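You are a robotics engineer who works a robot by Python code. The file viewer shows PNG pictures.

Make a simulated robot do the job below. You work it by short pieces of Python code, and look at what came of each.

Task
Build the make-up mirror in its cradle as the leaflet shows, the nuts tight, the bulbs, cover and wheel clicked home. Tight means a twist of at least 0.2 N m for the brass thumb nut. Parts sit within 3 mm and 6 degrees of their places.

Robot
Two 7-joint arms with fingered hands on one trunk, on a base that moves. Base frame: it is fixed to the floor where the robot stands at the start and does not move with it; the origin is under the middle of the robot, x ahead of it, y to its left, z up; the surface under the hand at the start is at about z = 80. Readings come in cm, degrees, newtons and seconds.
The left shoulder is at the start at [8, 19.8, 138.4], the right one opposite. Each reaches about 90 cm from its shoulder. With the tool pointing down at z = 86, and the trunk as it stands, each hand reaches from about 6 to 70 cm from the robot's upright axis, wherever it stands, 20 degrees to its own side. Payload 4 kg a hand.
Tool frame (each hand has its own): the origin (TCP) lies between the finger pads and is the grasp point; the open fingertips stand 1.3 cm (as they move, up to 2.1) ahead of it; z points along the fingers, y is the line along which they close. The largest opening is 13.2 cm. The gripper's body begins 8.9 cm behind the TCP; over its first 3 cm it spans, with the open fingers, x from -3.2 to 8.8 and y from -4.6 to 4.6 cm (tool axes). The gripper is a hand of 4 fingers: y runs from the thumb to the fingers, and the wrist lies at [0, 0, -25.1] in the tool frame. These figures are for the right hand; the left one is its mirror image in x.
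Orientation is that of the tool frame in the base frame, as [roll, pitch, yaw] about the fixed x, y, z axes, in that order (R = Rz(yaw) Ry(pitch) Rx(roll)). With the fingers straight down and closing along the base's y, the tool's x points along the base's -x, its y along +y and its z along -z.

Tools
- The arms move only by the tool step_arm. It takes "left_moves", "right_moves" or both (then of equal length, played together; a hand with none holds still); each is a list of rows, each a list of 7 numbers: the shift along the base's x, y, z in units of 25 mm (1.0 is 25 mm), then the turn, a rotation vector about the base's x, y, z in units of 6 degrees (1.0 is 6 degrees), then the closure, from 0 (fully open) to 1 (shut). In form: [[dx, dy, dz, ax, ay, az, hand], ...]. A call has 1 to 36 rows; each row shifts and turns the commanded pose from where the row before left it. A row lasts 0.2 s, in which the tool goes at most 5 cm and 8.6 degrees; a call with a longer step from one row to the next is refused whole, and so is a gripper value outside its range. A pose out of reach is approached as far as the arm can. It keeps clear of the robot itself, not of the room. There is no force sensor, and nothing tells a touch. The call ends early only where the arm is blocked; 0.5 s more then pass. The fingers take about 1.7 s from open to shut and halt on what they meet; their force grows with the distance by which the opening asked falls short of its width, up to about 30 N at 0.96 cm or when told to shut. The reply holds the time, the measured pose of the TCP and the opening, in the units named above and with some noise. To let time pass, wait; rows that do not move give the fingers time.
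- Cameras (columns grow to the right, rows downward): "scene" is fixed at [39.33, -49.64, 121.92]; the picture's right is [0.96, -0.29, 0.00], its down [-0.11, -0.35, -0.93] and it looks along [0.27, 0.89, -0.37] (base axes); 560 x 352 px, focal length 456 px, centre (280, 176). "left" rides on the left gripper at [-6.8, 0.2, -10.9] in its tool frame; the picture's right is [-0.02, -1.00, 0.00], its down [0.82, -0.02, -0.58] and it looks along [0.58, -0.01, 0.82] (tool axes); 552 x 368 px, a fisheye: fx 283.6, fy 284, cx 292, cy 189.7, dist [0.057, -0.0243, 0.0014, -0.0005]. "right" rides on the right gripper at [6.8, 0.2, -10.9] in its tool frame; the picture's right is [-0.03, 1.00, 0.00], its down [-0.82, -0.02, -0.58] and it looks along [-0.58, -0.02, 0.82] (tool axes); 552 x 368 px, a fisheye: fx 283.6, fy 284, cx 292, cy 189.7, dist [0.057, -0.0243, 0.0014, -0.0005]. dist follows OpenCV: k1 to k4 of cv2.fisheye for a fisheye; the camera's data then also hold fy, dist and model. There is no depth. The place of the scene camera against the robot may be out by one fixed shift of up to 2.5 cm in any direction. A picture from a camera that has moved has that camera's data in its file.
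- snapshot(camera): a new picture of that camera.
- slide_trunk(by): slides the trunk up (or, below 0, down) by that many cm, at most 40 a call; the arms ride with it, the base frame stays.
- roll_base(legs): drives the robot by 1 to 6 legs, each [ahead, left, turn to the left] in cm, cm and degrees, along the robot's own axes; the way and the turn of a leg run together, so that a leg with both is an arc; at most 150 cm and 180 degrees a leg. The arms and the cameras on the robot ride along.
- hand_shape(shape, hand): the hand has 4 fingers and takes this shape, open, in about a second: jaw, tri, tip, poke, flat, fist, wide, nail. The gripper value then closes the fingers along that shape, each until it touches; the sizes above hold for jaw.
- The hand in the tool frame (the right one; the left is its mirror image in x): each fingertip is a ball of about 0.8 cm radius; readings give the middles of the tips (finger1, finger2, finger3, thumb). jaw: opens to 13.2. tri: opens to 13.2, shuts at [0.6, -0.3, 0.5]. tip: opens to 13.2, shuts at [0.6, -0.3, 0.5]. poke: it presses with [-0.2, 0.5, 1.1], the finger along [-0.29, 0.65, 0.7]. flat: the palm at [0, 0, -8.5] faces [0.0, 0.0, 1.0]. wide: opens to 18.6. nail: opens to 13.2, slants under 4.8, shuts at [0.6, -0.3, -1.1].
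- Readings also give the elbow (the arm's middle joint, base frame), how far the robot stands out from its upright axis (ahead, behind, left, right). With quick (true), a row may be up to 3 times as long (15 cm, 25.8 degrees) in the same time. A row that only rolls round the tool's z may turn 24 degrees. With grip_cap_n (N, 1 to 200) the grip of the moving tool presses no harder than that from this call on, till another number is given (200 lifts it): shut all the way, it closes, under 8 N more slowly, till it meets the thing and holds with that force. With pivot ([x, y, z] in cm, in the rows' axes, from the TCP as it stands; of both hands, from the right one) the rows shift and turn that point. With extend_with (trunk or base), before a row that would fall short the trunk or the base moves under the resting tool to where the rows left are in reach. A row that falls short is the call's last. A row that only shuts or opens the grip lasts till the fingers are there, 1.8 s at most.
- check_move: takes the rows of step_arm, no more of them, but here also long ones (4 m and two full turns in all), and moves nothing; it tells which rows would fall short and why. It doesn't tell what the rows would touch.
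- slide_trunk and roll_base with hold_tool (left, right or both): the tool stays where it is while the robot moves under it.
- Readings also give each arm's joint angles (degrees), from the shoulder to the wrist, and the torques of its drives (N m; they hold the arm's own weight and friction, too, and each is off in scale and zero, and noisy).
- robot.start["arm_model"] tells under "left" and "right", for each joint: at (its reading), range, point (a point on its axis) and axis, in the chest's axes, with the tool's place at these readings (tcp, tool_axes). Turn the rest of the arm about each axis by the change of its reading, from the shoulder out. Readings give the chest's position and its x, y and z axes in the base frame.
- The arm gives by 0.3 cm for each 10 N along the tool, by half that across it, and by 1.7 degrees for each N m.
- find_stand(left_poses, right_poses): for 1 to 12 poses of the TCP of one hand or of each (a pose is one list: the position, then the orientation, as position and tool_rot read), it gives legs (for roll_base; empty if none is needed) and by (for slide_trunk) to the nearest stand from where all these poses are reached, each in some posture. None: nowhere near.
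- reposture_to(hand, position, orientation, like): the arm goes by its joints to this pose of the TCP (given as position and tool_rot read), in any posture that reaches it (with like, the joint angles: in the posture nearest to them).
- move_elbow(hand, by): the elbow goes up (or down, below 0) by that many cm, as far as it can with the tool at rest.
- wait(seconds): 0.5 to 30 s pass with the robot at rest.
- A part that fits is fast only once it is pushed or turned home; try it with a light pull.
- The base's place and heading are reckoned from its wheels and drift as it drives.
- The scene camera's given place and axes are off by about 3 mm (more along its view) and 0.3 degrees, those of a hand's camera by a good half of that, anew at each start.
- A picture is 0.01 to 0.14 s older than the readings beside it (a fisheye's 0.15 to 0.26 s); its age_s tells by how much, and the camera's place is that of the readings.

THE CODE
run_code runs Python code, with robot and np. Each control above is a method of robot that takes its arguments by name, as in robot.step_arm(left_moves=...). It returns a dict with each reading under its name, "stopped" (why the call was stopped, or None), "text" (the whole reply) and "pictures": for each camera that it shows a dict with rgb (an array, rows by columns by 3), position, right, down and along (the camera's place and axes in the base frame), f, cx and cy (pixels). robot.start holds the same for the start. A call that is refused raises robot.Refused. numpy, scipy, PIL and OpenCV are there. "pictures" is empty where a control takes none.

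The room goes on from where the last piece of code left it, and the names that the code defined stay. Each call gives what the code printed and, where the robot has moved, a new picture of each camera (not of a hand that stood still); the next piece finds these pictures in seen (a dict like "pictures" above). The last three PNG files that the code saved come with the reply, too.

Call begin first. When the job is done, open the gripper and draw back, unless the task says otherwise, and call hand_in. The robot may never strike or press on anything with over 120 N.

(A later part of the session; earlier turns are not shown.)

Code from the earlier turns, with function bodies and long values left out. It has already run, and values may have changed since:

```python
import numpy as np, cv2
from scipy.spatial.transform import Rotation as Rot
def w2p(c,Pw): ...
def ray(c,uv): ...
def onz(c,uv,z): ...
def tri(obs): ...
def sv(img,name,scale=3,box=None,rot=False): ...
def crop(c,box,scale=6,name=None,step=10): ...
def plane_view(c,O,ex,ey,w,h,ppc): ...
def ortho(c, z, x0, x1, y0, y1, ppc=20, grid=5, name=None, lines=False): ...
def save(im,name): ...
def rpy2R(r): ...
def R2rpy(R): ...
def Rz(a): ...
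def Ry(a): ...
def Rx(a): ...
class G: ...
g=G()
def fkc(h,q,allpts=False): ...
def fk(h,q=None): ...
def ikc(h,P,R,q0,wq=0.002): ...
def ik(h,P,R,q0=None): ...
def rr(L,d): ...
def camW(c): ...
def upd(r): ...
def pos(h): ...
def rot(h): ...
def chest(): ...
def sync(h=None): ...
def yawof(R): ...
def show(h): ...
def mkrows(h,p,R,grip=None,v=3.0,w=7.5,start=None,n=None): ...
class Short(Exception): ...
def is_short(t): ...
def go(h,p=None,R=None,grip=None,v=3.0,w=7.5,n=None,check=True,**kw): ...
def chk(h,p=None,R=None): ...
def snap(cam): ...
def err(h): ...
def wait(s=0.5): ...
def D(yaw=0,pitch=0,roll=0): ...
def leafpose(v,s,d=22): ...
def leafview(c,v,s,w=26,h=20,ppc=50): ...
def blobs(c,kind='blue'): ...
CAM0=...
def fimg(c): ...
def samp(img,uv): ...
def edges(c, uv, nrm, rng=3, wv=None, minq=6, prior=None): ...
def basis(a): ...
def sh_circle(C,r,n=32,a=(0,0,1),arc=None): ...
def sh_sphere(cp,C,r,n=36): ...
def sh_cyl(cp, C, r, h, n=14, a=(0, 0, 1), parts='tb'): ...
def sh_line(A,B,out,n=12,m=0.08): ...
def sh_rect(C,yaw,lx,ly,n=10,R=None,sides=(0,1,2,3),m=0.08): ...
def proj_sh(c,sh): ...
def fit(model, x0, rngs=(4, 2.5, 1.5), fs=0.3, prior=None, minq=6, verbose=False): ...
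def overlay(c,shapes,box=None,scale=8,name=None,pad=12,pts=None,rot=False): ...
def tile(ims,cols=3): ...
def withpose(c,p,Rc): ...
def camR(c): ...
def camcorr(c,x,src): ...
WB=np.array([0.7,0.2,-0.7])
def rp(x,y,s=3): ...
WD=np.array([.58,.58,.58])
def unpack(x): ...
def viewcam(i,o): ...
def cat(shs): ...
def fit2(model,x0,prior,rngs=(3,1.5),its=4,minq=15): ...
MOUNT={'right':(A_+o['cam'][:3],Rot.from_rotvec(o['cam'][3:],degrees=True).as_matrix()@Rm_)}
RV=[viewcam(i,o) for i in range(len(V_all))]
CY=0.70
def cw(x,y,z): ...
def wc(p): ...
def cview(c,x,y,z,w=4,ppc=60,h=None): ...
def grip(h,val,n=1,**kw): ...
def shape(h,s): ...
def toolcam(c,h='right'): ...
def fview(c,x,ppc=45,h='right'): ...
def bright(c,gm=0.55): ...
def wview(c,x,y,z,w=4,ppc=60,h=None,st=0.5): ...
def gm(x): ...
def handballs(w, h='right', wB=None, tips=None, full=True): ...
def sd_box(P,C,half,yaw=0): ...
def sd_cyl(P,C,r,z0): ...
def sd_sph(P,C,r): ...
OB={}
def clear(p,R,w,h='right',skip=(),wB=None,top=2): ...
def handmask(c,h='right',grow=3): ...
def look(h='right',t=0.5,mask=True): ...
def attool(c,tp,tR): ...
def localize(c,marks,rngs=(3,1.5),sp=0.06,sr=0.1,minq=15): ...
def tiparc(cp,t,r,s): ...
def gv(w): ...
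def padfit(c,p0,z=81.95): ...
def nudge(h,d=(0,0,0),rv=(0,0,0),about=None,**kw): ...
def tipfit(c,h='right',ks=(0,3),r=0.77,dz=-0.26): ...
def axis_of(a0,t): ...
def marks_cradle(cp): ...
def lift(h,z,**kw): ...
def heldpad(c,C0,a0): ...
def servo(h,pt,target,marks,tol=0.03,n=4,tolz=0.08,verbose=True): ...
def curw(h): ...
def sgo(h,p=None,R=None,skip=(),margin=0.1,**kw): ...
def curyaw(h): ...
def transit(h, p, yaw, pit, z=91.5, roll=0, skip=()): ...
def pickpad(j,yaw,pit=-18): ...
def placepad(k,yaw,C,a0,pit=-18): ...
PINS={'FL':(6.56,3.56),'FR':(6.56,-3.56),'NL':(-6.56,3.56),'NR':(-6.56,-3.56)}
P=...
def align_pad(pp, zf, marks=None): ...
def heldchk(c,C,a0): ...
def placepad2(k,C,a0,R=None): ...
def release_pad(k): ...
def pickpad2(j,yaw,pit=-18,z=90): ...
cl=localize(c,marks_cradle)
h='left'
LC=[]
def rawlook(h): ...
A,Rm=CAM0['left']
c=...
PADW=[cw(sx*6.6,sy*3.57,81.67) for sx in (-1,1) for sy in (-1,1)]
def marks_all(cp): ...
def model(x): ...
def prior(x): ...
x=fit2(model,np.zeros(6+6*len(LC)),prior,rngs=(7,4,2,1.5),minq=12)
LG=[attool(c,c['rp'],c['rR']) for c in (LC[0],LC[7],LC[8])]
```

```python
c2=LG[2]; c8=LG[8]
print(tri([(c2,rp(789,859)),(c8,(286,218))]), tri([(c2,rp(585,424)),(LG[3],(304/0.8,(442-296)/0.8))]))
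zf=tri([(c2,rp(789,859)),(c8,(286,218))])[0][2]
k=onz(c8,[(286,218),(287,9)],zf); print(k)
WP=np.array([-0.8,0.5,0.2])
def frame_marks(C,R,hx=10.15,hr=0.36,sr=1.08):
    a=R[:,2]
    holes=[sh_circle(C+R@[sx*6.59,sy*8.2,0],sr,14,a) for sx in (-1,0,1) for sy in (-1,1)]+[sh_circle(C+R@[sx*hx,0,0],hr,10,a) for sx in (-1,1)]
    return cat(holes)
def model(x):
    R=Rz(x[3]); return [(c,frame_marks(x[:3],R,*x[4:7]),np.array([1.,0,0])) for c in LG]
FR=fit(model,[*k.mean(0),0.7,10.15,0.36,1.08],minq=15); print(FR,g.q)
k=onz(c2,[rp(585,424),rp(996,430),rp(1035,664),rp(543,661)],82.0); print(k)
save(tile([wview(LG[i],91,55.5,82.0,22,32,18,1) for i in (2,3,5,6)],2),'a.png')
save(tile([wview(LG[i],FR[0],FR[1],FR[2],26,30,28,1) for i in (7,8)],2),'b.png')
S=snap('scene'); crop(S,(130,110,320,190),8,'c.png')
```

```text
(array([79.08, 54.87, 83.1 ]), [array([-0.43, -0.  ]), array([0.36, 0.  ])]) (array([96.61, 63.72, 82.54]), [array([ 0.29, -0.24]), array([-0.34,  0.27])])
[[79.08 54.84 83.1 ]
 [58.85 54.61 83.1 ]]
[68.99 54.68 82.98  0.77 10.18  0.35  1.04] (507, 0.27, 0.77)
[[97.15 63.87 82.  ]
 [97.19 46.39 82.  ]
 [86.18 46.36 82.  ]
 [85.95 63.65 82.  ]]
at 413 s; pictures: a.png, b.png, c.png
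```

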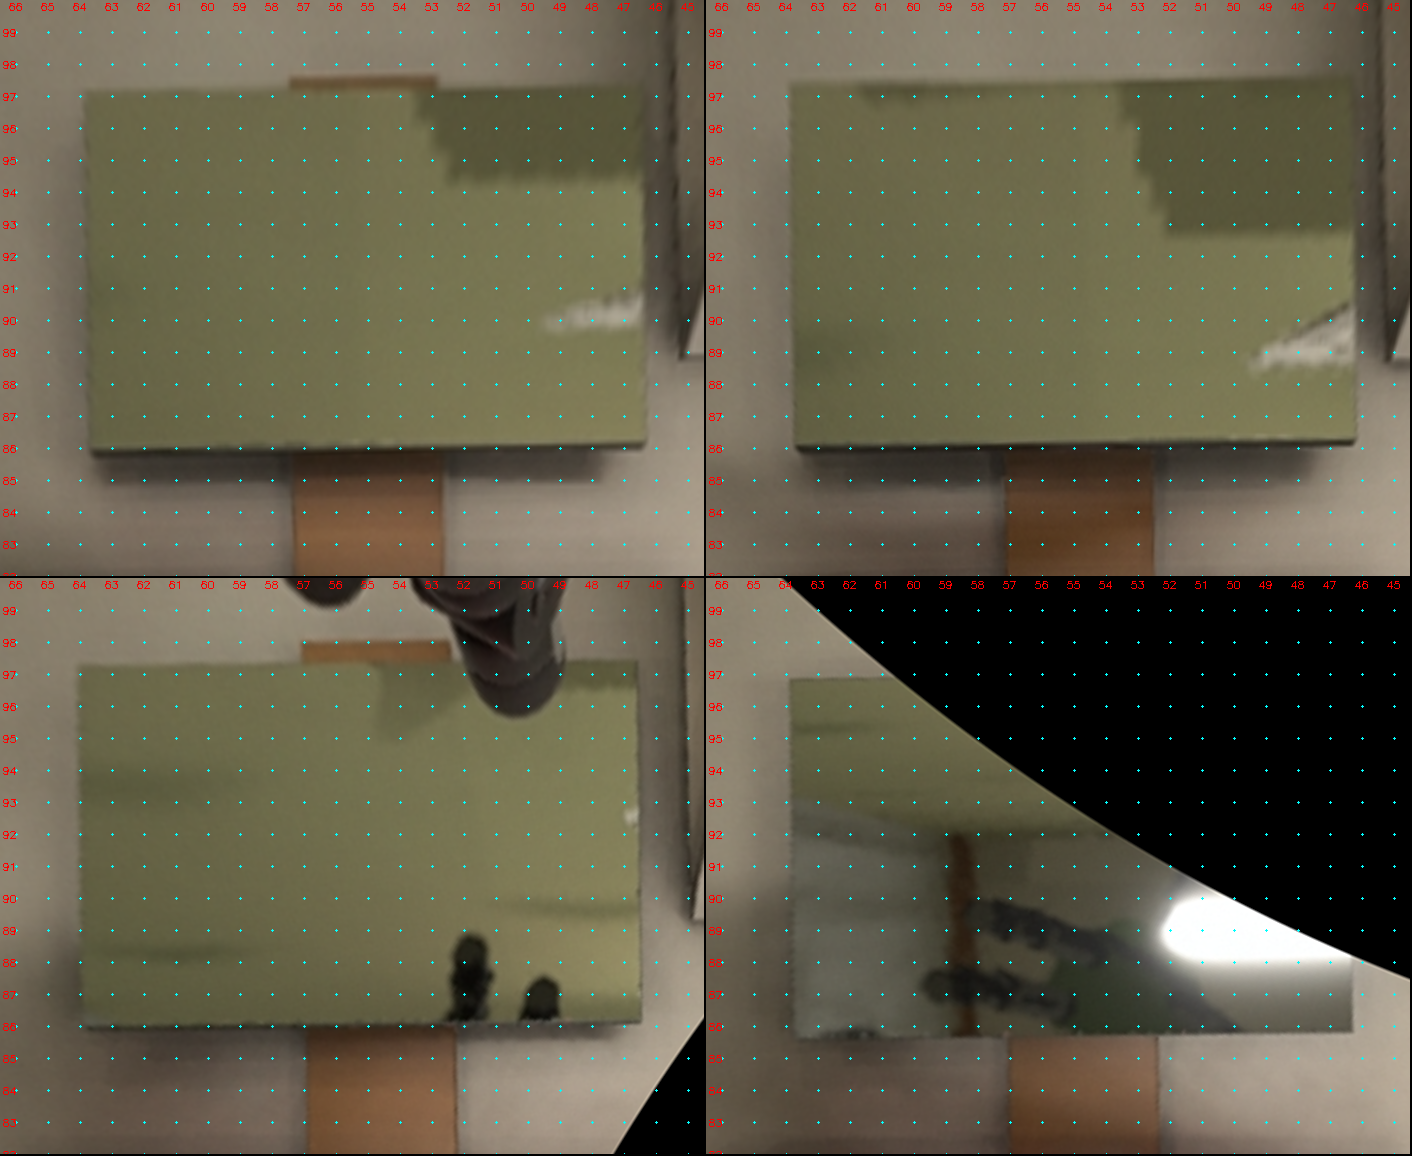

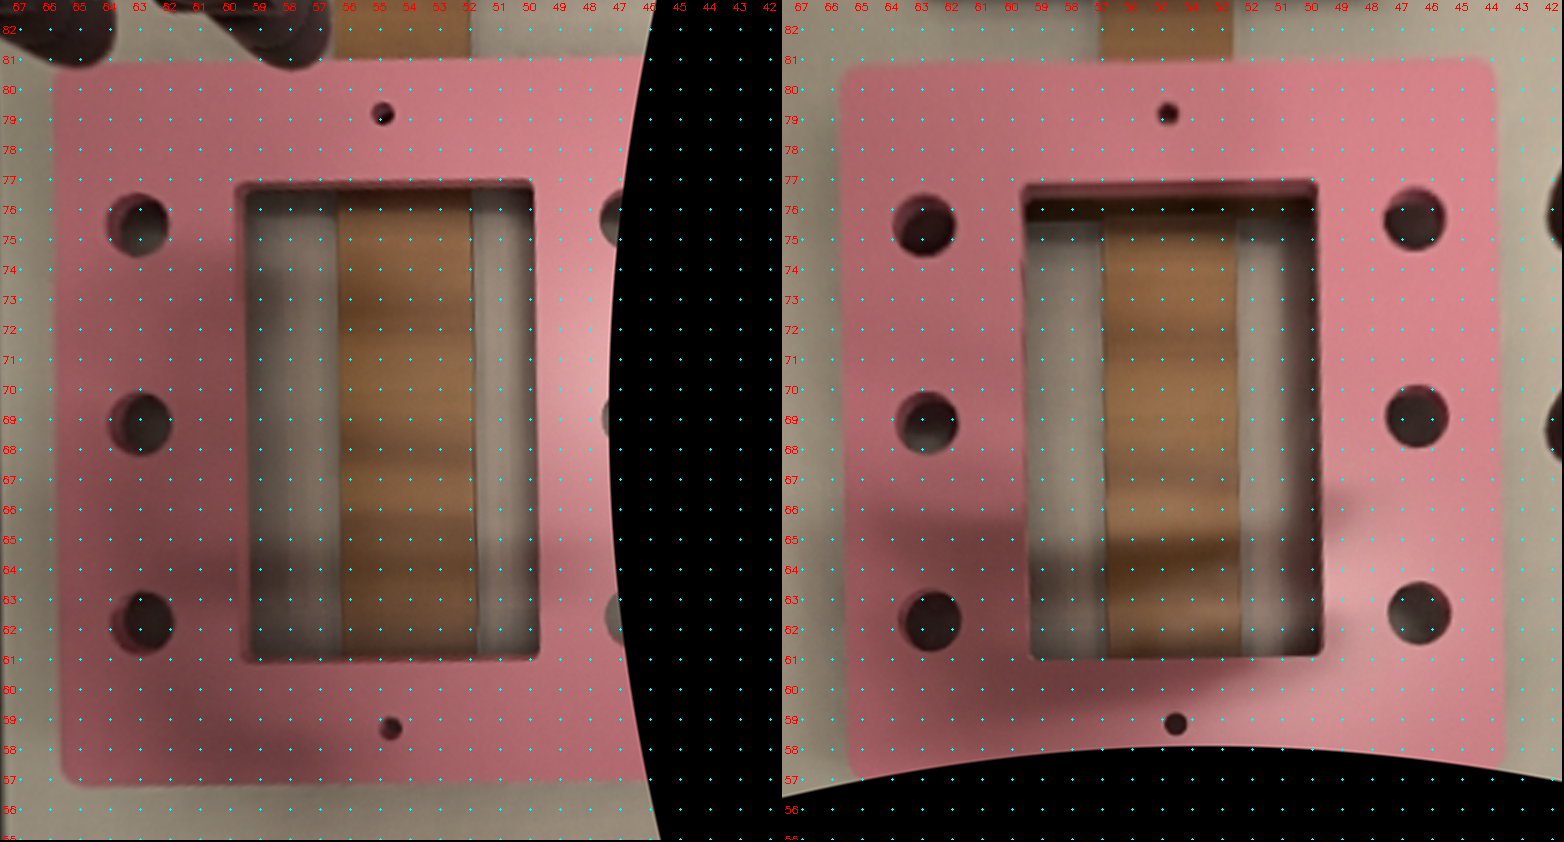

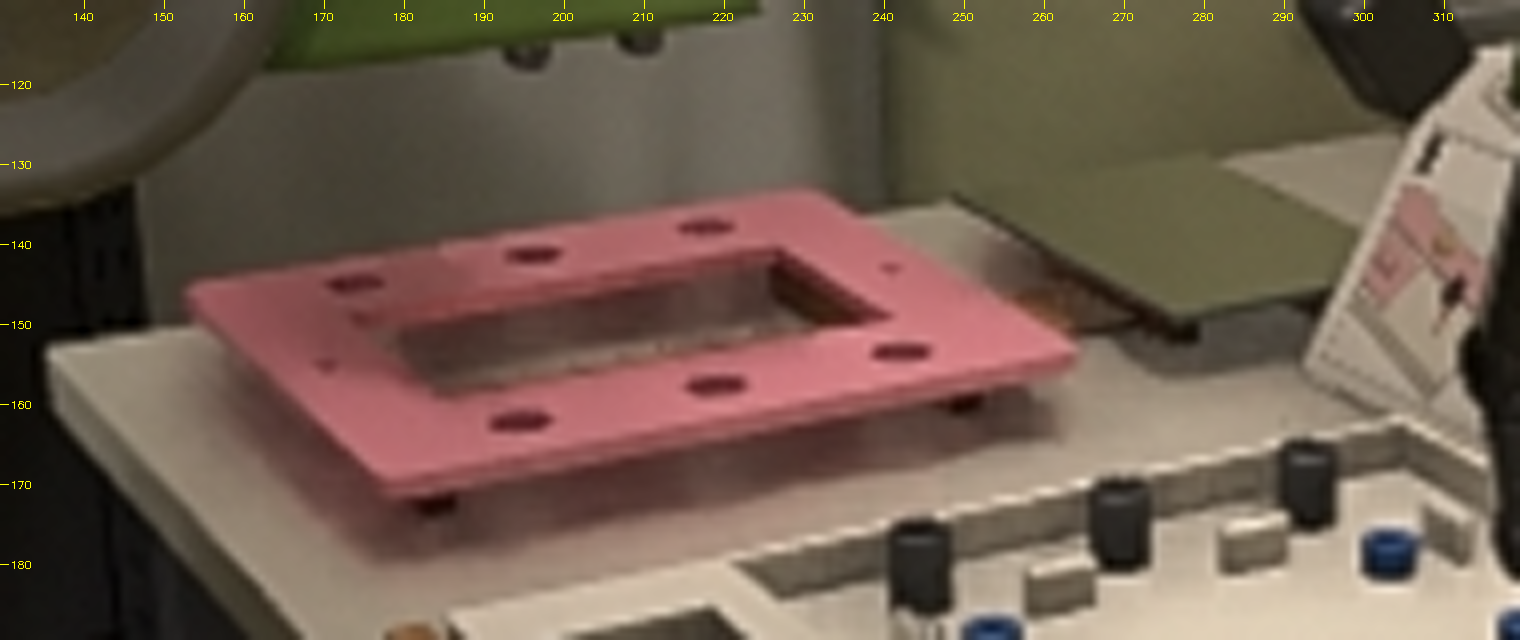

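```python
def model(x):
    out=[]
    for i in (2,3,4,5,6):
        c=LG[i]; Rg=Rz(x[3]); cp=c['position']; loc=Rg.T@(cp-x[:3])
        for s,(ax,sg,hl) in enumerate([(0,1,x[4]/2),(1,1,x[5]/2),(0,-1,x[4]/2),(1,-1,x[5]/2)]):
            near=loc[ax]*sg>hl+2
            out.append((c,sh_rect(x[:3],x[3],x[4],x[5],n=10,sides=(s,)),np.array([-.6,-.6,-.4]) if near else np.array([0.2,0,1.])))
    return out
GL=fit(model,[91.3,55.15,82.45,0.7,11,17],minq=5); print(GL,g.q,g.sd)
save(tile([overlay(LG[i],[sh_rect(GL[:3],*GL[3:],n=20),sh_rect(GL[:3]-[0,0,0.3],*GL[3:],n=20)],None,4) for i in (2,3)],1),'a.png')
print('stand',tri([(LG[2],rp(1056,598)),(LG[3],(152/0.8,(389-296)/0.8))]),tri([(LG[2],rp(984,288)),(LG[3],(178/0.8,(477-296)/0.8))]))
shape(h,'wide'); ims=[]
for v in (0,0.09,0.15):
    grip(h,v); c=look(h,mask=False); print(v,g.st['left_grip_width'],g.st['left_fingertips']); ims.append(c)
def fview2(c,x,h,ppc=32):
    im=plane_view(toolcam(c,h),[x,12,-9],[0,-1,0],[0,0,1],24,11,ppc)
    for y in range(-11,12):
        for z in range(-8,2): cv2.circle(im,(int((12-y)*ppc),int((z+9)*ppc)),1,(0,255,255),-1)
        cv2.putText(im,str(y),(int((12-y)*ppc)-5,12),0,0.4,(255,255,0),1)
    for z in range(-8,2): cv2.putText(im,str(z),(2,int((z+9)*ppc)+4),0,0.4,(255,255,0),1)
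    return im
save(tile([fview2(bright(k),-2.7,h) for k in ims],2),'b.png')
```

```text
[91.31 55.04 82.61  0.65 10.98 17.1 ] (130, 0.34, 0.65) [0.01 0.01 0.02 0.07 0.02 0.02]
stand (array([89.46, 44.73, 81.01]), [array([-0.58, -0.28]), array([0.73, 0.31])]) (array([107.86,  45.02,  81.21]), [array([-1.53, -0.25]), array([1.7, 0.2])])
0 18.43 [[-1.78, 10.07, -1.18], [1.79, 10.12, -1.15], [1.74, -10.1, -1.21], [-1.72, -10.12, -1.44]]
0.09 16.88 [[-1.81, 9.26, -0.72], [1.82, 9.32, -0.72], [1.79, -9.26, -0.65], [-1.78, -9.25, -0.74]]
0.15 15.65 [[-1.9, 8.74, -0.27], [1.82, 8.75, -0.28], [1.72, -8.62, -0.37], [-1.9, -8.62, -0.21]]
at 418 s; pictures: scene, left, a.png, b.png
```

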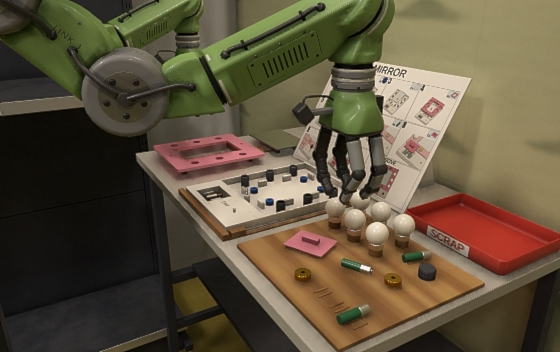

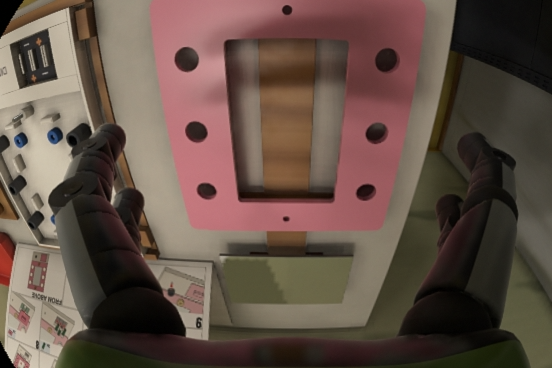

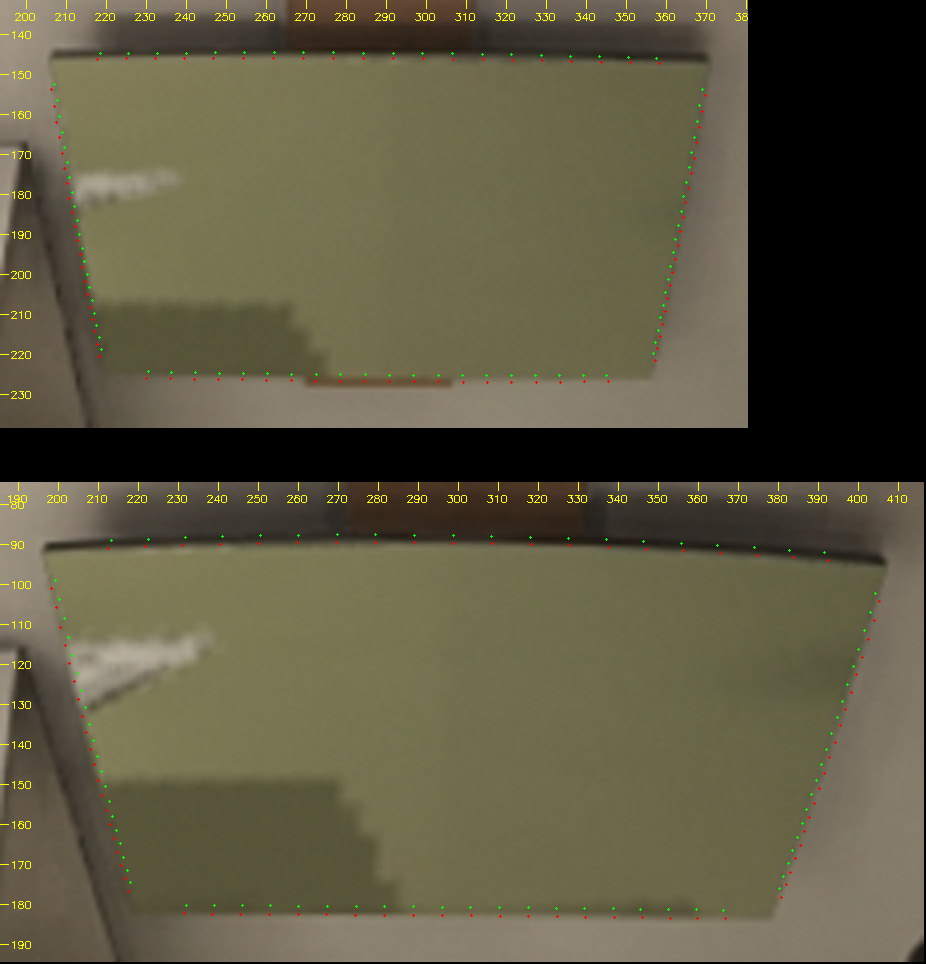

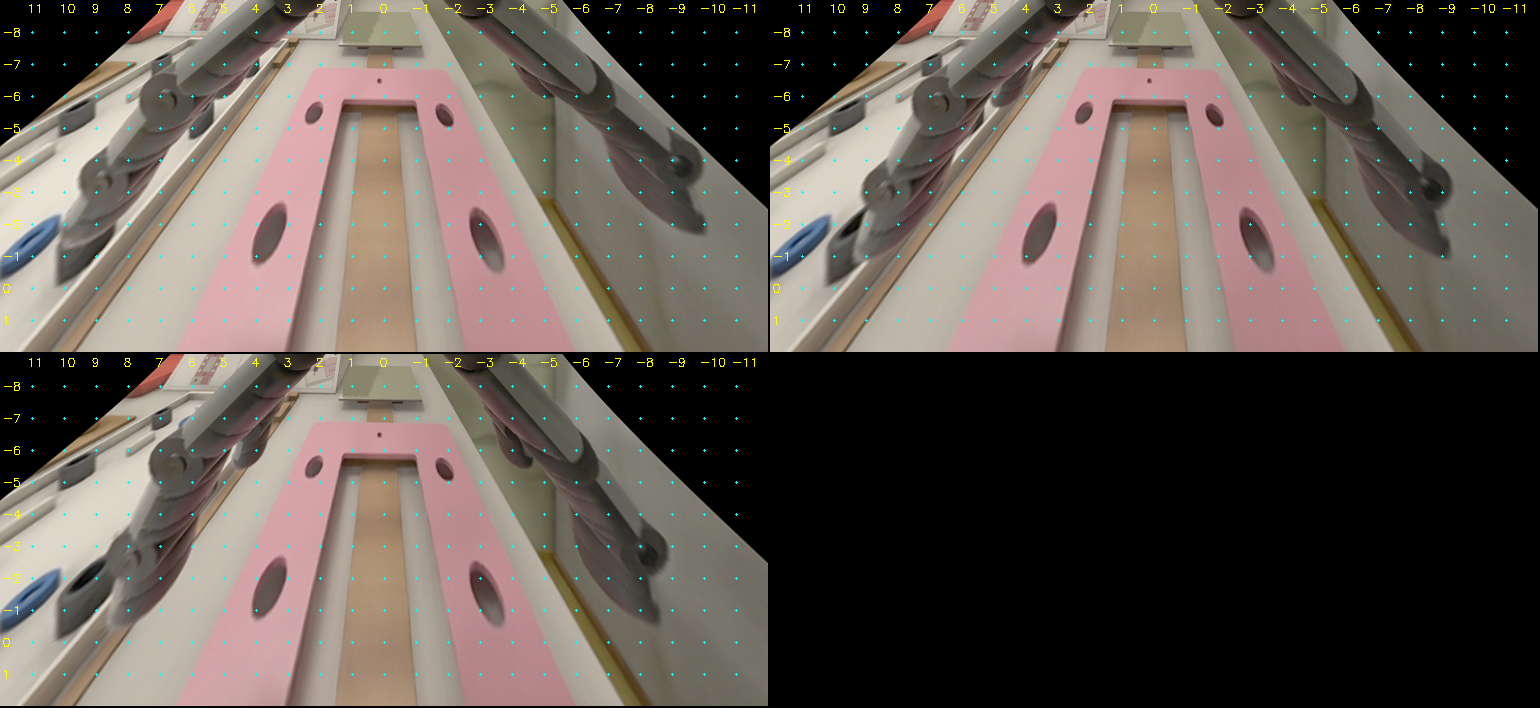

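```python
shape(h,'jaw')
OB['frame']=(sd_box,np.r_[FR[:2],82.0],np.array([12.1,11,1.0]),FR[3]); OB['glass']=(sd_box,np.r_[GL[:2],82.4],np.array([5.5,8.55,0.2]),GL[3])
go(h,[70,40,95],D(-180))
r=upd(robot.roll_base(legs=[[7,0,0]])); sync(); show('left'); show('right'); print(chest()[0])
go(h,[74,27,95],D(-180)); c=look(h); cl=localize(c,marks_all,rngs=(6,3,1.5),sp=0.2,sr=0.2); print(cl['dx'],g.q)
go(h,[75,27,93],D(-240)); c=look(h); cl=localize(c,marks_all,rngs=(6,3,1.5),sp=0.2,sr=0.2); print(cl['dx'],g.q)
Rg=Rz(GL[3]); pg=GL[:3]+Rg@[0,3.3,0]; Rp=D(-270+GL[3])
go(h,[82,55,95],D(-270+GL[3])); show(h)
print(chk(h,pg+[0,0,0.35],Rp))
```

```text
left t 422.8 pos [77.19 39.89 94.53] rv [  -0.31    0.47 -179.9 ] w 13.18 q [-3.4, -18.9, 61.5, 66.0, 53.1, -139.2, -32.7] chest z 139.5
right t 422.8 pos [75.27 -7.92 94.83] rv [-0.2  0.4 -0.1] w 2.2 q [16.0, -10.0, 43.4, 80.9, 116.5, 151.9, 10.1] chest z 139.5
[ 30.64  22.79 139.5 ]
[ 0.   -0.09  0.06  0.09  0.01  0.05] (222, 0.11, 1.0)
[ 0.07 -0.06  0.    0.02  0.06 -0.07] (187, 0.1, 1.0)
left t 429.9 pos [81.59 55.08 95.15] rv [ 0.08  0.39 91.  ] w 13.18 q [16.8, 2.8, 41.9, 65.1, 56.0, -142.4, -139.4] chest z 139.67
every row is in reach
left fingertips at the last pose, as now bent (base frame): [[69.1, 76.2, 82.8], [69.9, 72.7, 82.8], [84.4, 76.0, 82.8], [83.6, 79.5, 82.7]]
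at 430 s; pictures: scene, right, left
```

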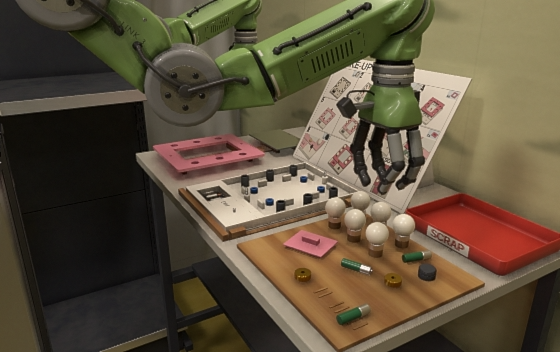

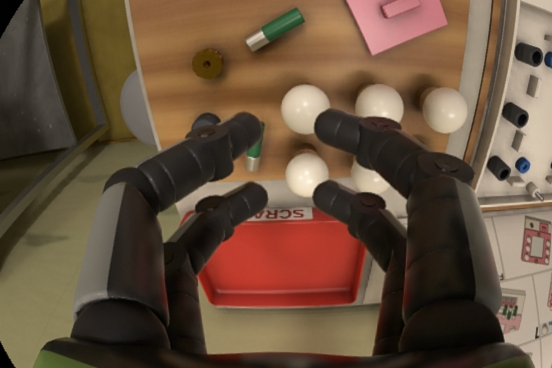

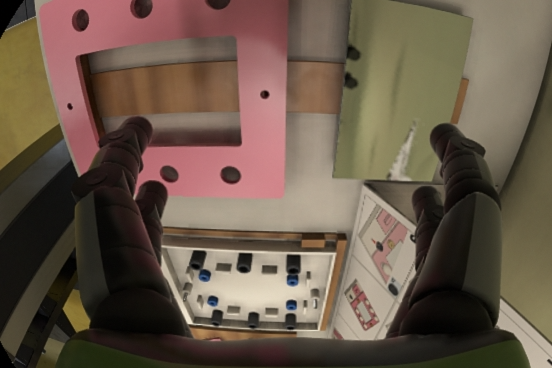

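```python
GV=[look(h)]
for z in (92,87,84.6):
    sgo(h,[pg[0],pg[1],z],Rp); GV.append(look(h)); show(h)
save(tile([overlay(bright(c,0.8),[sh_rect(GL[:3],*GL[3:],n=30,m=0),sh_rect(GL[:3]-[0,0,0.3],*GL[3:],n=30,m=0)],(90,0,490,330),2) for c in GV],2),'a.png')
save(tile([wview(bright(c,0.8),91.3,55,82.6,20,38,14,1) for c in GV],2),'b.png')
```

```text
left t 432.1 pos [90.86 58.66 92.37] rv [-0.08  0.24 90.5 ] w 13.18 q [17.6, 32.2, 18.9, 45.5, 40.6, -119.0, -156.2] chest z 139.68
left t 434.1 pos [91.07 58.64 87.34] rv [-0.16  0.16 90.5 ] w 13.18 q [17.6, 36.4, 10.8, 40.7, 34.1, -106.5, -162.7] chest z 139.68
left t 435.4 pos [90.86 58.66 85.08] rv [-0.16  0.16 90.5 ] w 13.18 q [17.5, 38.7, 6.9, 37.7, 31.2, -100.3, -165.6] chest z 139.68
at 435 s; pictures: scene, left, a.png, b.png
```

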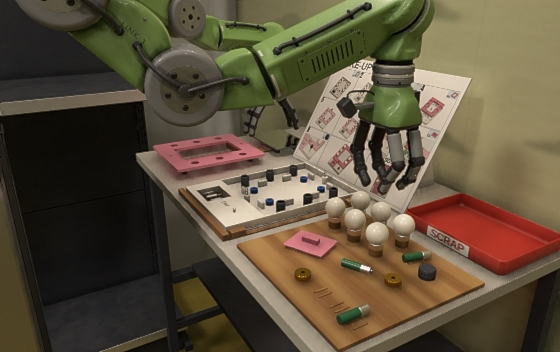

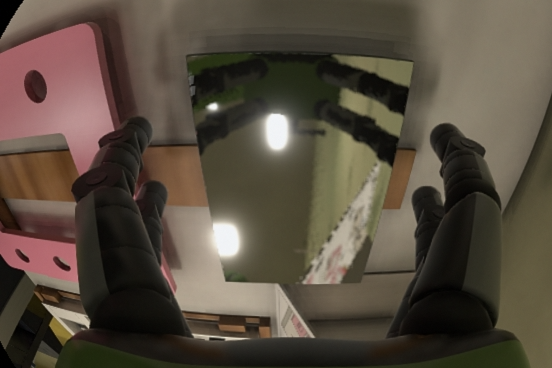

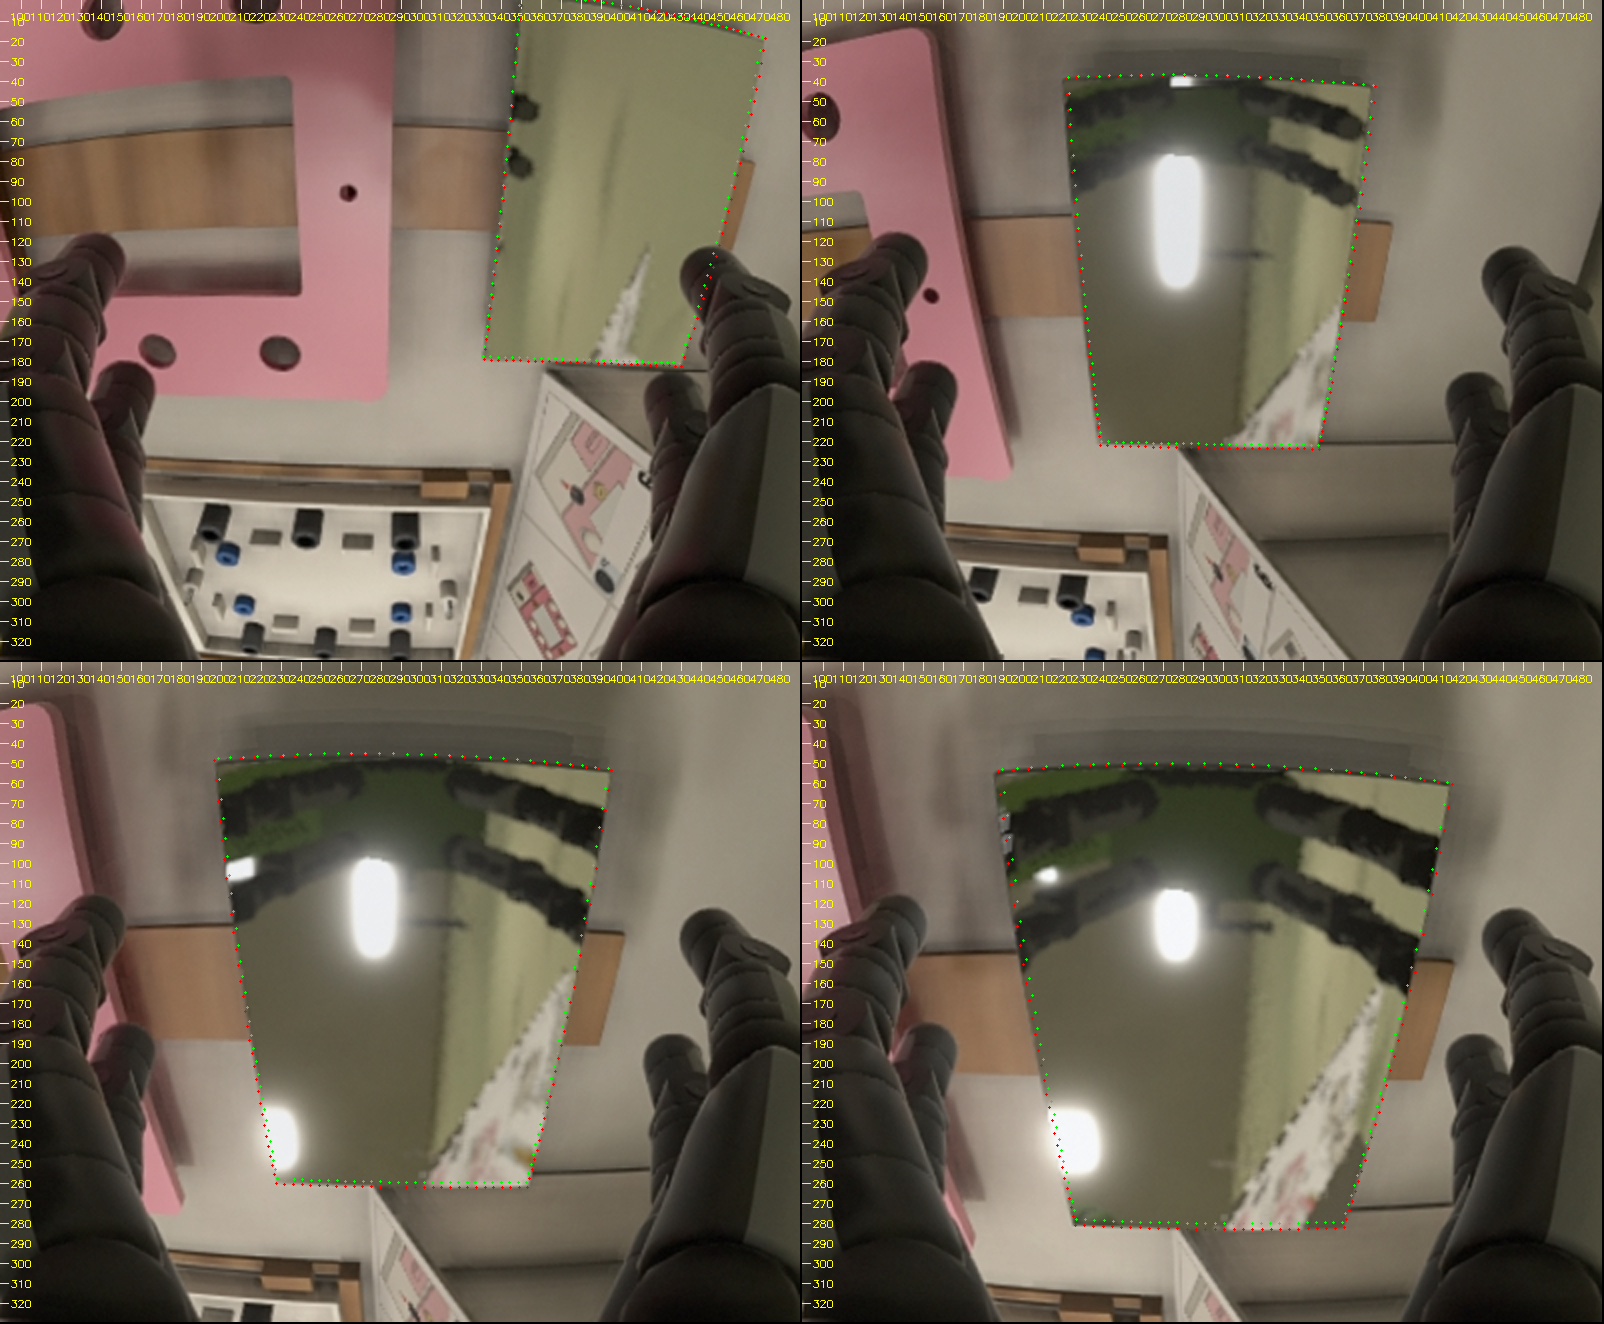

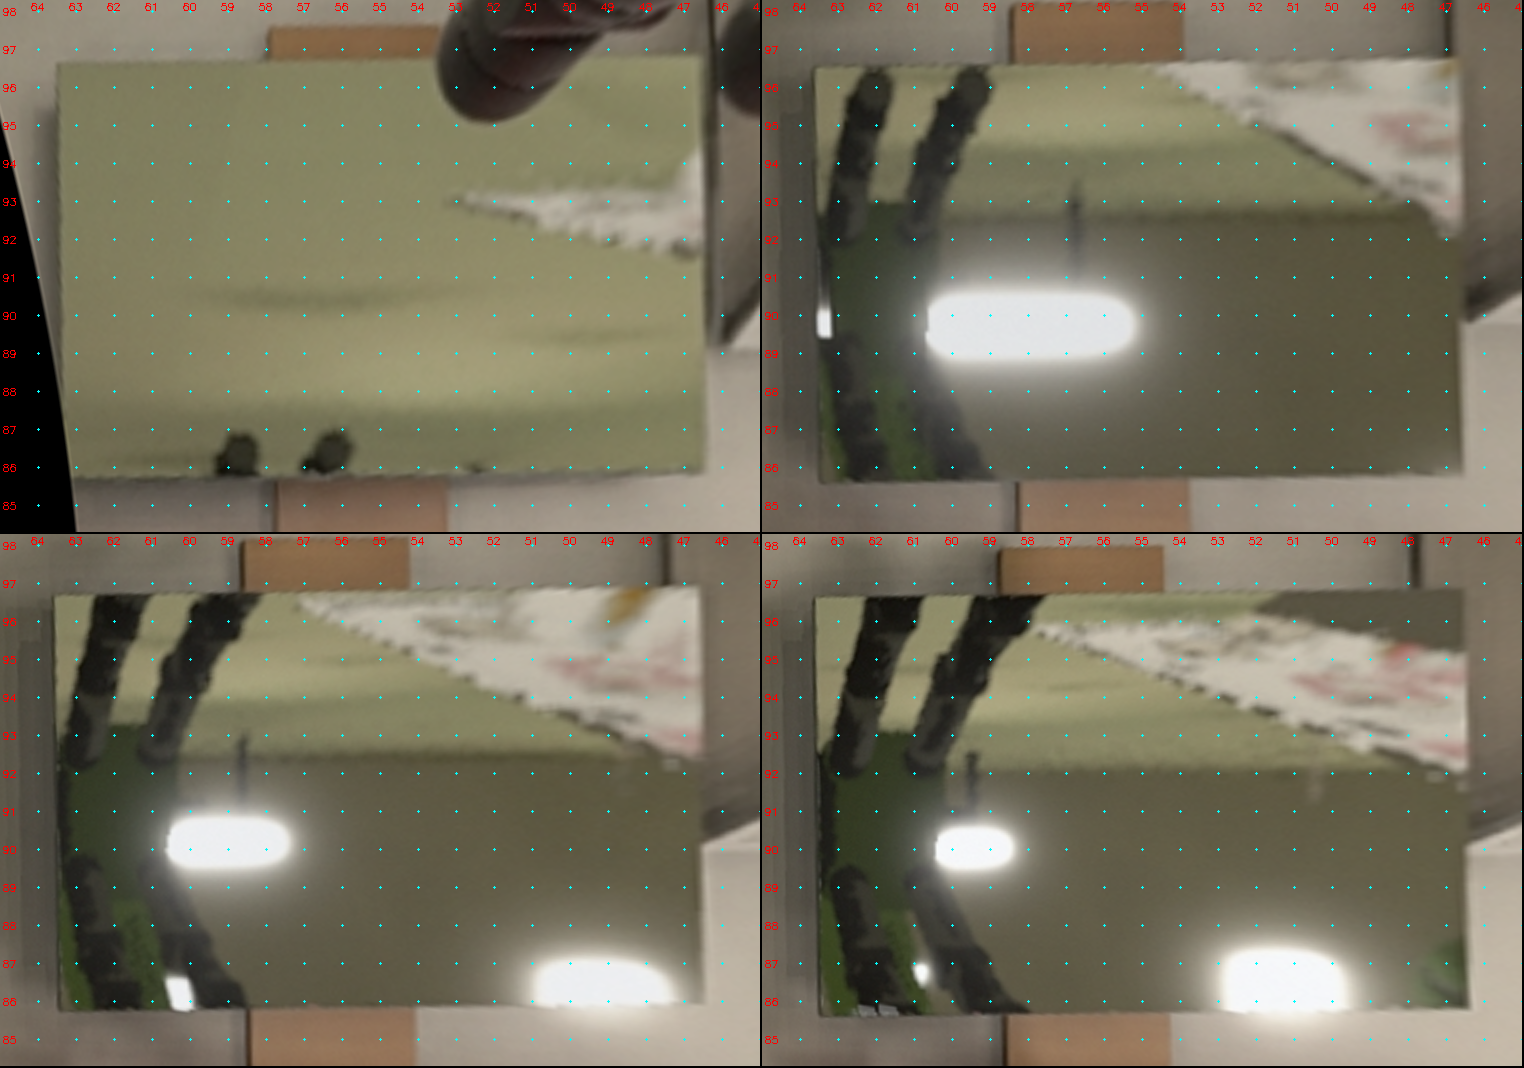

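```python
r=upd(robot.slide_trunk(by=-3,hold_tool='both')); sync(); show('left')
GV.append(look(h))
def model(x): return [(c,sh_rect(x[:3],x[3],x[4],x[5],n=20),None) for c in GV]
GL=fit(model,GL,minq=8,rngs=(2.5,1.5)); print(GL,g.q,g.sd)
Rg=Rz(GL[3]); Rp=D(-270+GL[3]); pg=GL[:3]+Rg@[0,3.3,0]
def glassfit(c,x0):
    return fit(lambda x:[(c,sh_rect(x[:3],x[3],GL[4],GL[5],n=20),None)],x0,minq=8,rngs=(3,1.5))
for zt in (83.5,82.92,82.92):
    c=look(h); x=glassfit(c,GL[:4]); tgt=x[:3]+Rz(x[3])@[0,3.3,0]; d=np.r_[tgt[:2]-c['tp'][:2],zt-GL[2]+x[2]-c['tp'][2]]
    rv=Rot.from_matrix(D(-270+x[3])@c['tR'].T).as_rotvec(degrees=True); print(x,g.q,d,rv)
    nudge(h,d,rv,v=0.8)
c=look(h); x=glassfit(c,GL[:4]); print('glass top in tool',c['tR'].T@(x[:3]-c['tp'])); show(h); print(g.st['left_joint torques'])
```

```text
left t 436.4 pos [90.87 58.6  84.98] rv [-0.24  0.23 90.5 ] w 13.18 q [17.5, 37.4, 6.6, 45.5, 35.1, -108.6, -161.6] chest z 137.11
[91.19 55.13 82.77  0.43 10.89 16.87] (316, 0.33, 0.69) [0.   0.01 0.02 0.04 0.01 0.02]
[91.2  55.09 82.78  0.61] (68, 0.19, 0.79) [ 0.38 -0.21 -1.52] [ 0.22 -0.01  0.11]
[91.13 55.16 82.73  0.85] (67, 0.18, 0.81) [ 0.05  0.07 -0.53] [ 0.29 -0.02  0.35]
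[91.18 55.1  82.68  0.78] (66, 0.18, 0.91) [ 0.03  0.06 -0.12] [-0.22  0.15 -0.26]
glass top in tool [3.33 0.04 0.15]
left t 440.9 pos [91.21 58.44 82.92] rv [ 0.08  0.24 91.  ] w 13.18 q [17.3, 41.6, 2.3, 40.0, 31.4, -101.2, -164.4] chest z 137.33
[0.94, 16.46, 12.01, 6.4, -0.17, 0.0, 0.15]
at 441 s; pictures: scene, left
```

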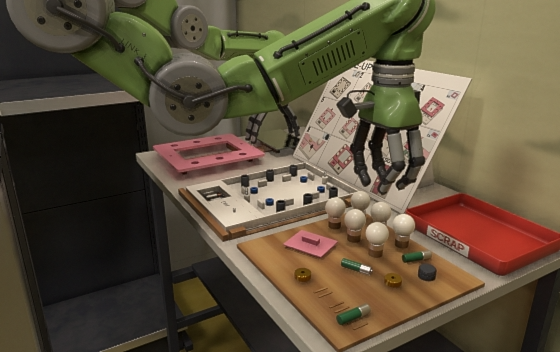

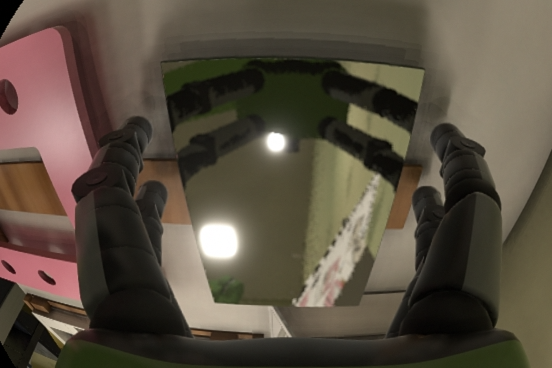

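```python
GLS=(10.95,16.97)
def heldglass(c,C0,R0):
    tc=toolcam(c,'left')
    def model(x): return [(tc,sh_rect(x[:3],0,*GLS,n=24,R=Rot.from_rotvec(x[3:],degrees=True).as_matrix()@R0),None)]
    x=fit2(model,np.r_[C0,0,0,0],lambda x:x[3:]/10,rngs=(5,2.5,1.5),minq=8)
    return x[:3],Rot.from_rotvec(x[3:],degrees=True).as_matrix()@R0,x[3:]
C0=c['tR'].T@(x[:3]-c['tp']); R0=c['tR'].T@Rz(x[3]); H0=heldglass(c,C0,R0); print(H0[0],H0[2],g.q)
grip(h,gv(11.8)); grip(h,1.0,grip_cap_n=16); c1=look(h,t=0.8); H=heldglass(c1,C0,R0); print(H[0],H[2],g.q,g.st['left_grip_width'],g.st['left_fingertips'])
nudge(h,[0,0,0.6],v=0.3)
for i in range(3):
    c=look(h,t=2.5 if i else 0.5); H=heldglass(c,C0,R0); print(H[0],H[2],g.q,g.st['left_grip_width'],(c['tp']+c['tR']@H[0]))
g.heldw[h]=11
```

```text
[3.39 0.05 0.23] [0.16 0.21 0.01] (79, 0.11, 0.91)
[ 3.41 -0.05  0.18] [0.2  0.16 0.1 ] (65, 0.13, 0.94) 10.56 [[-1.82, 5.81, 0.59], [1.74, 6.01, 0.59], [1.78, -6.11, 0.63], [-1.78, -6.06, 0.61]]
[ 3.41 -0.06  0.24] [ 0.03 -0.67  0.07] (67, 0.14, 0.99) 10.56 [91.3  55.08 83.07]
[ 3.41 -0.06  0.24] [ 0.06 -0.68  0.07] (67, 0.12, 0.96) 10.56 [91.29 55.08 83.08]
[ 3.41 -0.06  0.24] [ 0.04 -0.67  0.07] (68, 0.15, 0.94) 10.56 [91.29 55.07 83.08]
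at 450 s; pictures: scene, left
```

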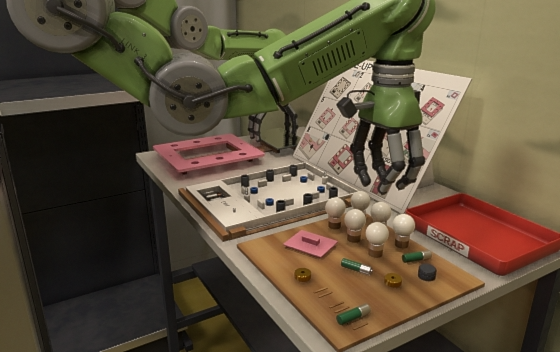

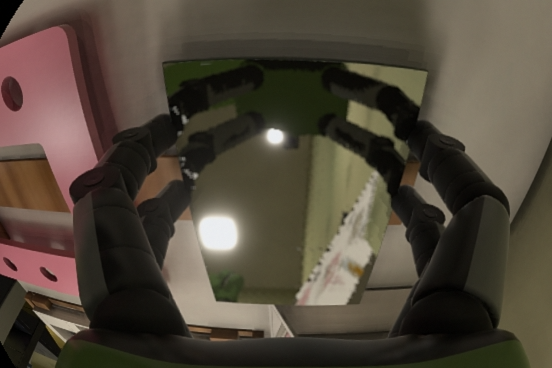

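```python
OB.pop('glass'); HG=H
lift(h,87,v=0.8)
sgo(h,[75,55,87],None,v=1.2,margin=0.8); c=look(h); H=heldglass(c,HG[0],HG[1]); print(H[0],H[2],g.q)
# tool orientation that makes the glass level and square to the shell
Rt=Rz(CY+90)@HG[1].T; print(R2rpy(Rt),yawof(Rt))
tgt=cw(0,0,86.7)-Rt@HG[0]
sgo(h,[74,42,87],D(-225),v=1.2,w=4,margin=0.8)
sgo(h,tgt,Rt,v=1.2,w=4,margin=0.8); c=look(h); H=heldglass(c,HG[0],HG[1]); print(H[0],H[2],g.q); show(h)
```

```text
[ 3.55 -0.1   0.17] [ 0.21  1.68 -0.2 ] (68, 0.21, 0.72)
[179.76  -0.79   0.92] [   1.23   -0.37 -179.08]
[ 3.45 -0.07  0.29] [ 0.19 -0.55  0.11] (76, 0.19, 0.82)
left t 462.8 pos [72.64 23.6  87.04] rv [   1.25   -0.3  -178.7 ] w 10.56 q [-28.4, -15.7, 51.9, 65.4, 43.8, -125.4, -15.8] chest z 137.27
at 463 s; pictures: scene, left
```

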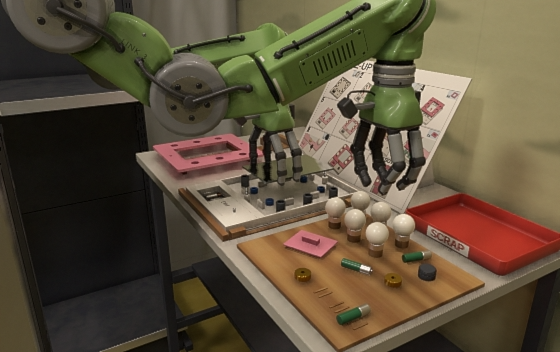

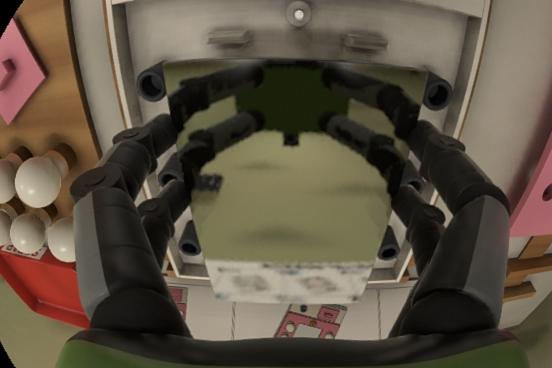

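```python
WDn=-WD
def rim_marks(cp,x=None):
    x=RIM if x is None else x; yi,xf,xd,z=x[:4]; l=wc(cp); ex,ey=Rz(CY)[:,0],Rz(CY)[:,1]; o=[]
    if l[1]<yi-2: o.append(sh_line(cw(-11,yi,z),cw(11,yi,z),ey,24))
    if l[1]>-yi+2: o.append(sh_line(cw(-11,-yi,z),cw(11,-yi,z),-ey,24))
    if l[0]<xf-2: o.append(sh_line(cw(xf,-10,z),cw(xf,10,z),ex,20))
    o.append(sh_line(cw(xd,-10,z),cw(xd,10,z),-ex,20))
    return cat(o)
RIM=fit(lambda x:[(c,rim_marks(c['position'],x),WD) for c in RV[11:]],[10.4,11.55,-11.6,82.45],minq=10,rngs=(2.5,1.5)); print(RIM,g.q,g.sd)
def polymask(c,C,R,lx,ly,grow=3):
    tc=toolcam(c,c['hand']); uv=w2p(tc,sh_rect(C,0,lx,ly,n=20,R=R,m=0)[0]); m=np.zeros((368,552),np.uint8)
    cv2.fillPoly(m,[np.round(uv).astype(np.int32)],1); return cv2.dilate(m,np.ones((2*grow+1,2*grow+1)))>0
def marks_g(cp): return marks_cradle(cp)+[(rim_marks(cp),WD)]
def glassloc():
    c=look(h); c['mask']=c['mask']|polymask(c,HG[0],HG[1],*GLS,4); cl=localize(c,marks_g,sp=0.1,minq=10)
    P=cl['tp']+cl['tR']@HG[0]; rv=Rot.from_matrix(Rz(CY+90)@(cl['tR']@HG[1]).T).as_rotvec(degrees=True)
    print('glass',wc(P),'rv',rv,g.q,'dx',cl['dx'],'tq',g.st['left_joint torques'][1:4]); return cl,P,rv
cl,P,rv=glassloc(); nudge(h,cw(0,0,83.6)-P,rv,about=HG[0],v=0.8)
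cl,P,rv=glassloc(); nudge(h,cw(0,0,83.3)-P,rv,about=HG[0],v=0.8)
cl,P,rv=glassloc()
overlay(bright(cl,0.8),[marks_cradle(cl['position'])[0][0],rim_marks(cl['position']),sh_rect(P,0,*GLS,n=30,R=cl['tR']@HG[1],m=0)],(70,0,510,330),3.5,'a.png')
```

```text
Traceback (most recent call last):
  File "code58", line 10, in <module>
    RIM=fit(lambda x:[(c,rim_marks(c['position'],x),WD) for c in RV[11:]],[10.4,11.55,-11.6,82.45],minq=10,rngs=(2.5,1.5)); print(RIM,g.q,g.sd)
ValueError: operands could not be broadcast together with shapes (68,2) (88,2)
at 463 s; pictures: none, as the robot has not moved
```

```python
def rim_marks(cp,x=None):
    x=RIM if x is None else x; yi,xf,xd,z=x[:4]; l=wc(cp); ex,ey=Rz(CY)[:,0],Rz(CY)[:,1]
    return cat([sh_line(cw(-11,yi,z),cw(11,yi,z),ey,24),sh_line(cw(-11,-yi,z),cw(11,-yi,z),-ey,24),sh_line(cw(xf,-10,z),cw(xf,10,z),ex,20),sh_line(cw(xd,-10,z),cw(xd,10,z),-ex,20)])
RIM=fit(lambda x:[(c,rim_marks(c['position'],x),WD) for c in [RV[i] for i in (11,13,14,16,17)]],[10.4,11.55,-11.6,82.45],minq=10,rngs=(2.5,1.5)); print(RIM,g.q,g.sd)
def polymask(c,C,R,lx,ly,grow=3):
    tc=toolcam(c,c['hand']); uv=w2p(tc,sh_rect(C,0,lx,ly,n=20,R=R,m=0)[0]); m=np.zeros((368,552),np.uint8)
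    cv2.fillPoly(m,[np.round(uv).astype(np.int32)],1); return cv2.dilate(m,np.ones((2*grow+1,2*grow+1)))>0
def marks_g(cp): return marks_cradle(cp)+[(rim_marks(cp),WD)]
def glassloc():
    c=look(h); c['mask']=c['mask']|polymask(c,HG[0],HG[1],*GLS,4); cl=localize(c,marks_g,sp=0.1,minq=10)
    P=cl['tp']+cl['tR']@HG[0]; rv=Rot.from_matrix(Rz(CY+90)@(cl['tR']@HG[1]).T).as_rotvec(degrees=True)
    print('glass',wc(P),'rv',rv,g.q,'dx',cl['dx'],'tq',g.st['left_joint torques'][1:4]); return cl,P,rv
cl,P,rv=glassloc(); nudge(h,cw(0,0,83.6)-P,rv,about=HG[0],v=0.8)
cl,P,rv=glassloc(); nudge(h,cw(0,0,83.3)-P,rv,about=HG[0],v=0.8)
cl,P,rv=glassloc()
overlay(bright(cl,0.8),[marks_cradle(cl['position'])[0][0],rim_marks(cl['position']),sh_rect(P,0,*GLS,n=30,R=cl['tR']@HG[1],m=0)],(70,0,510,330),3.5,'a.png')
```

```text
[ 10.62  11.62 -11.6   82.19] (311, 0.09, 0.99) [0.01 0.02 0.   0.02]
glass [-0.12 -0.1  86.76] rv [-0.1   0.   -0.21] (75, 0.09, 0.97) dx [ 0.03 -0.04 -0.03 -0.    0.04 -0.11] tq [8.71, 12.24, 7.13]
glass [ 0.09 -0.06 83.58] rv [-0.04  0.04 -0.21] (109, 0.12, 0.98) dx [-0.06 -0.04  0.06 -0.01 -0.02 -0.14] tq [8.68, 12.02, 7.1]
glass [ 0.04 -0.07 83.28] rv [-0.06 -0.18  0.33] (132, 0.12, 0.99) dx [ 0.   -0.02 -0.04 -0.04  0.05  0.03] tq [8.33, 11.83, 6.84]
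at 466 s; pictures: scene, left, a.png
```

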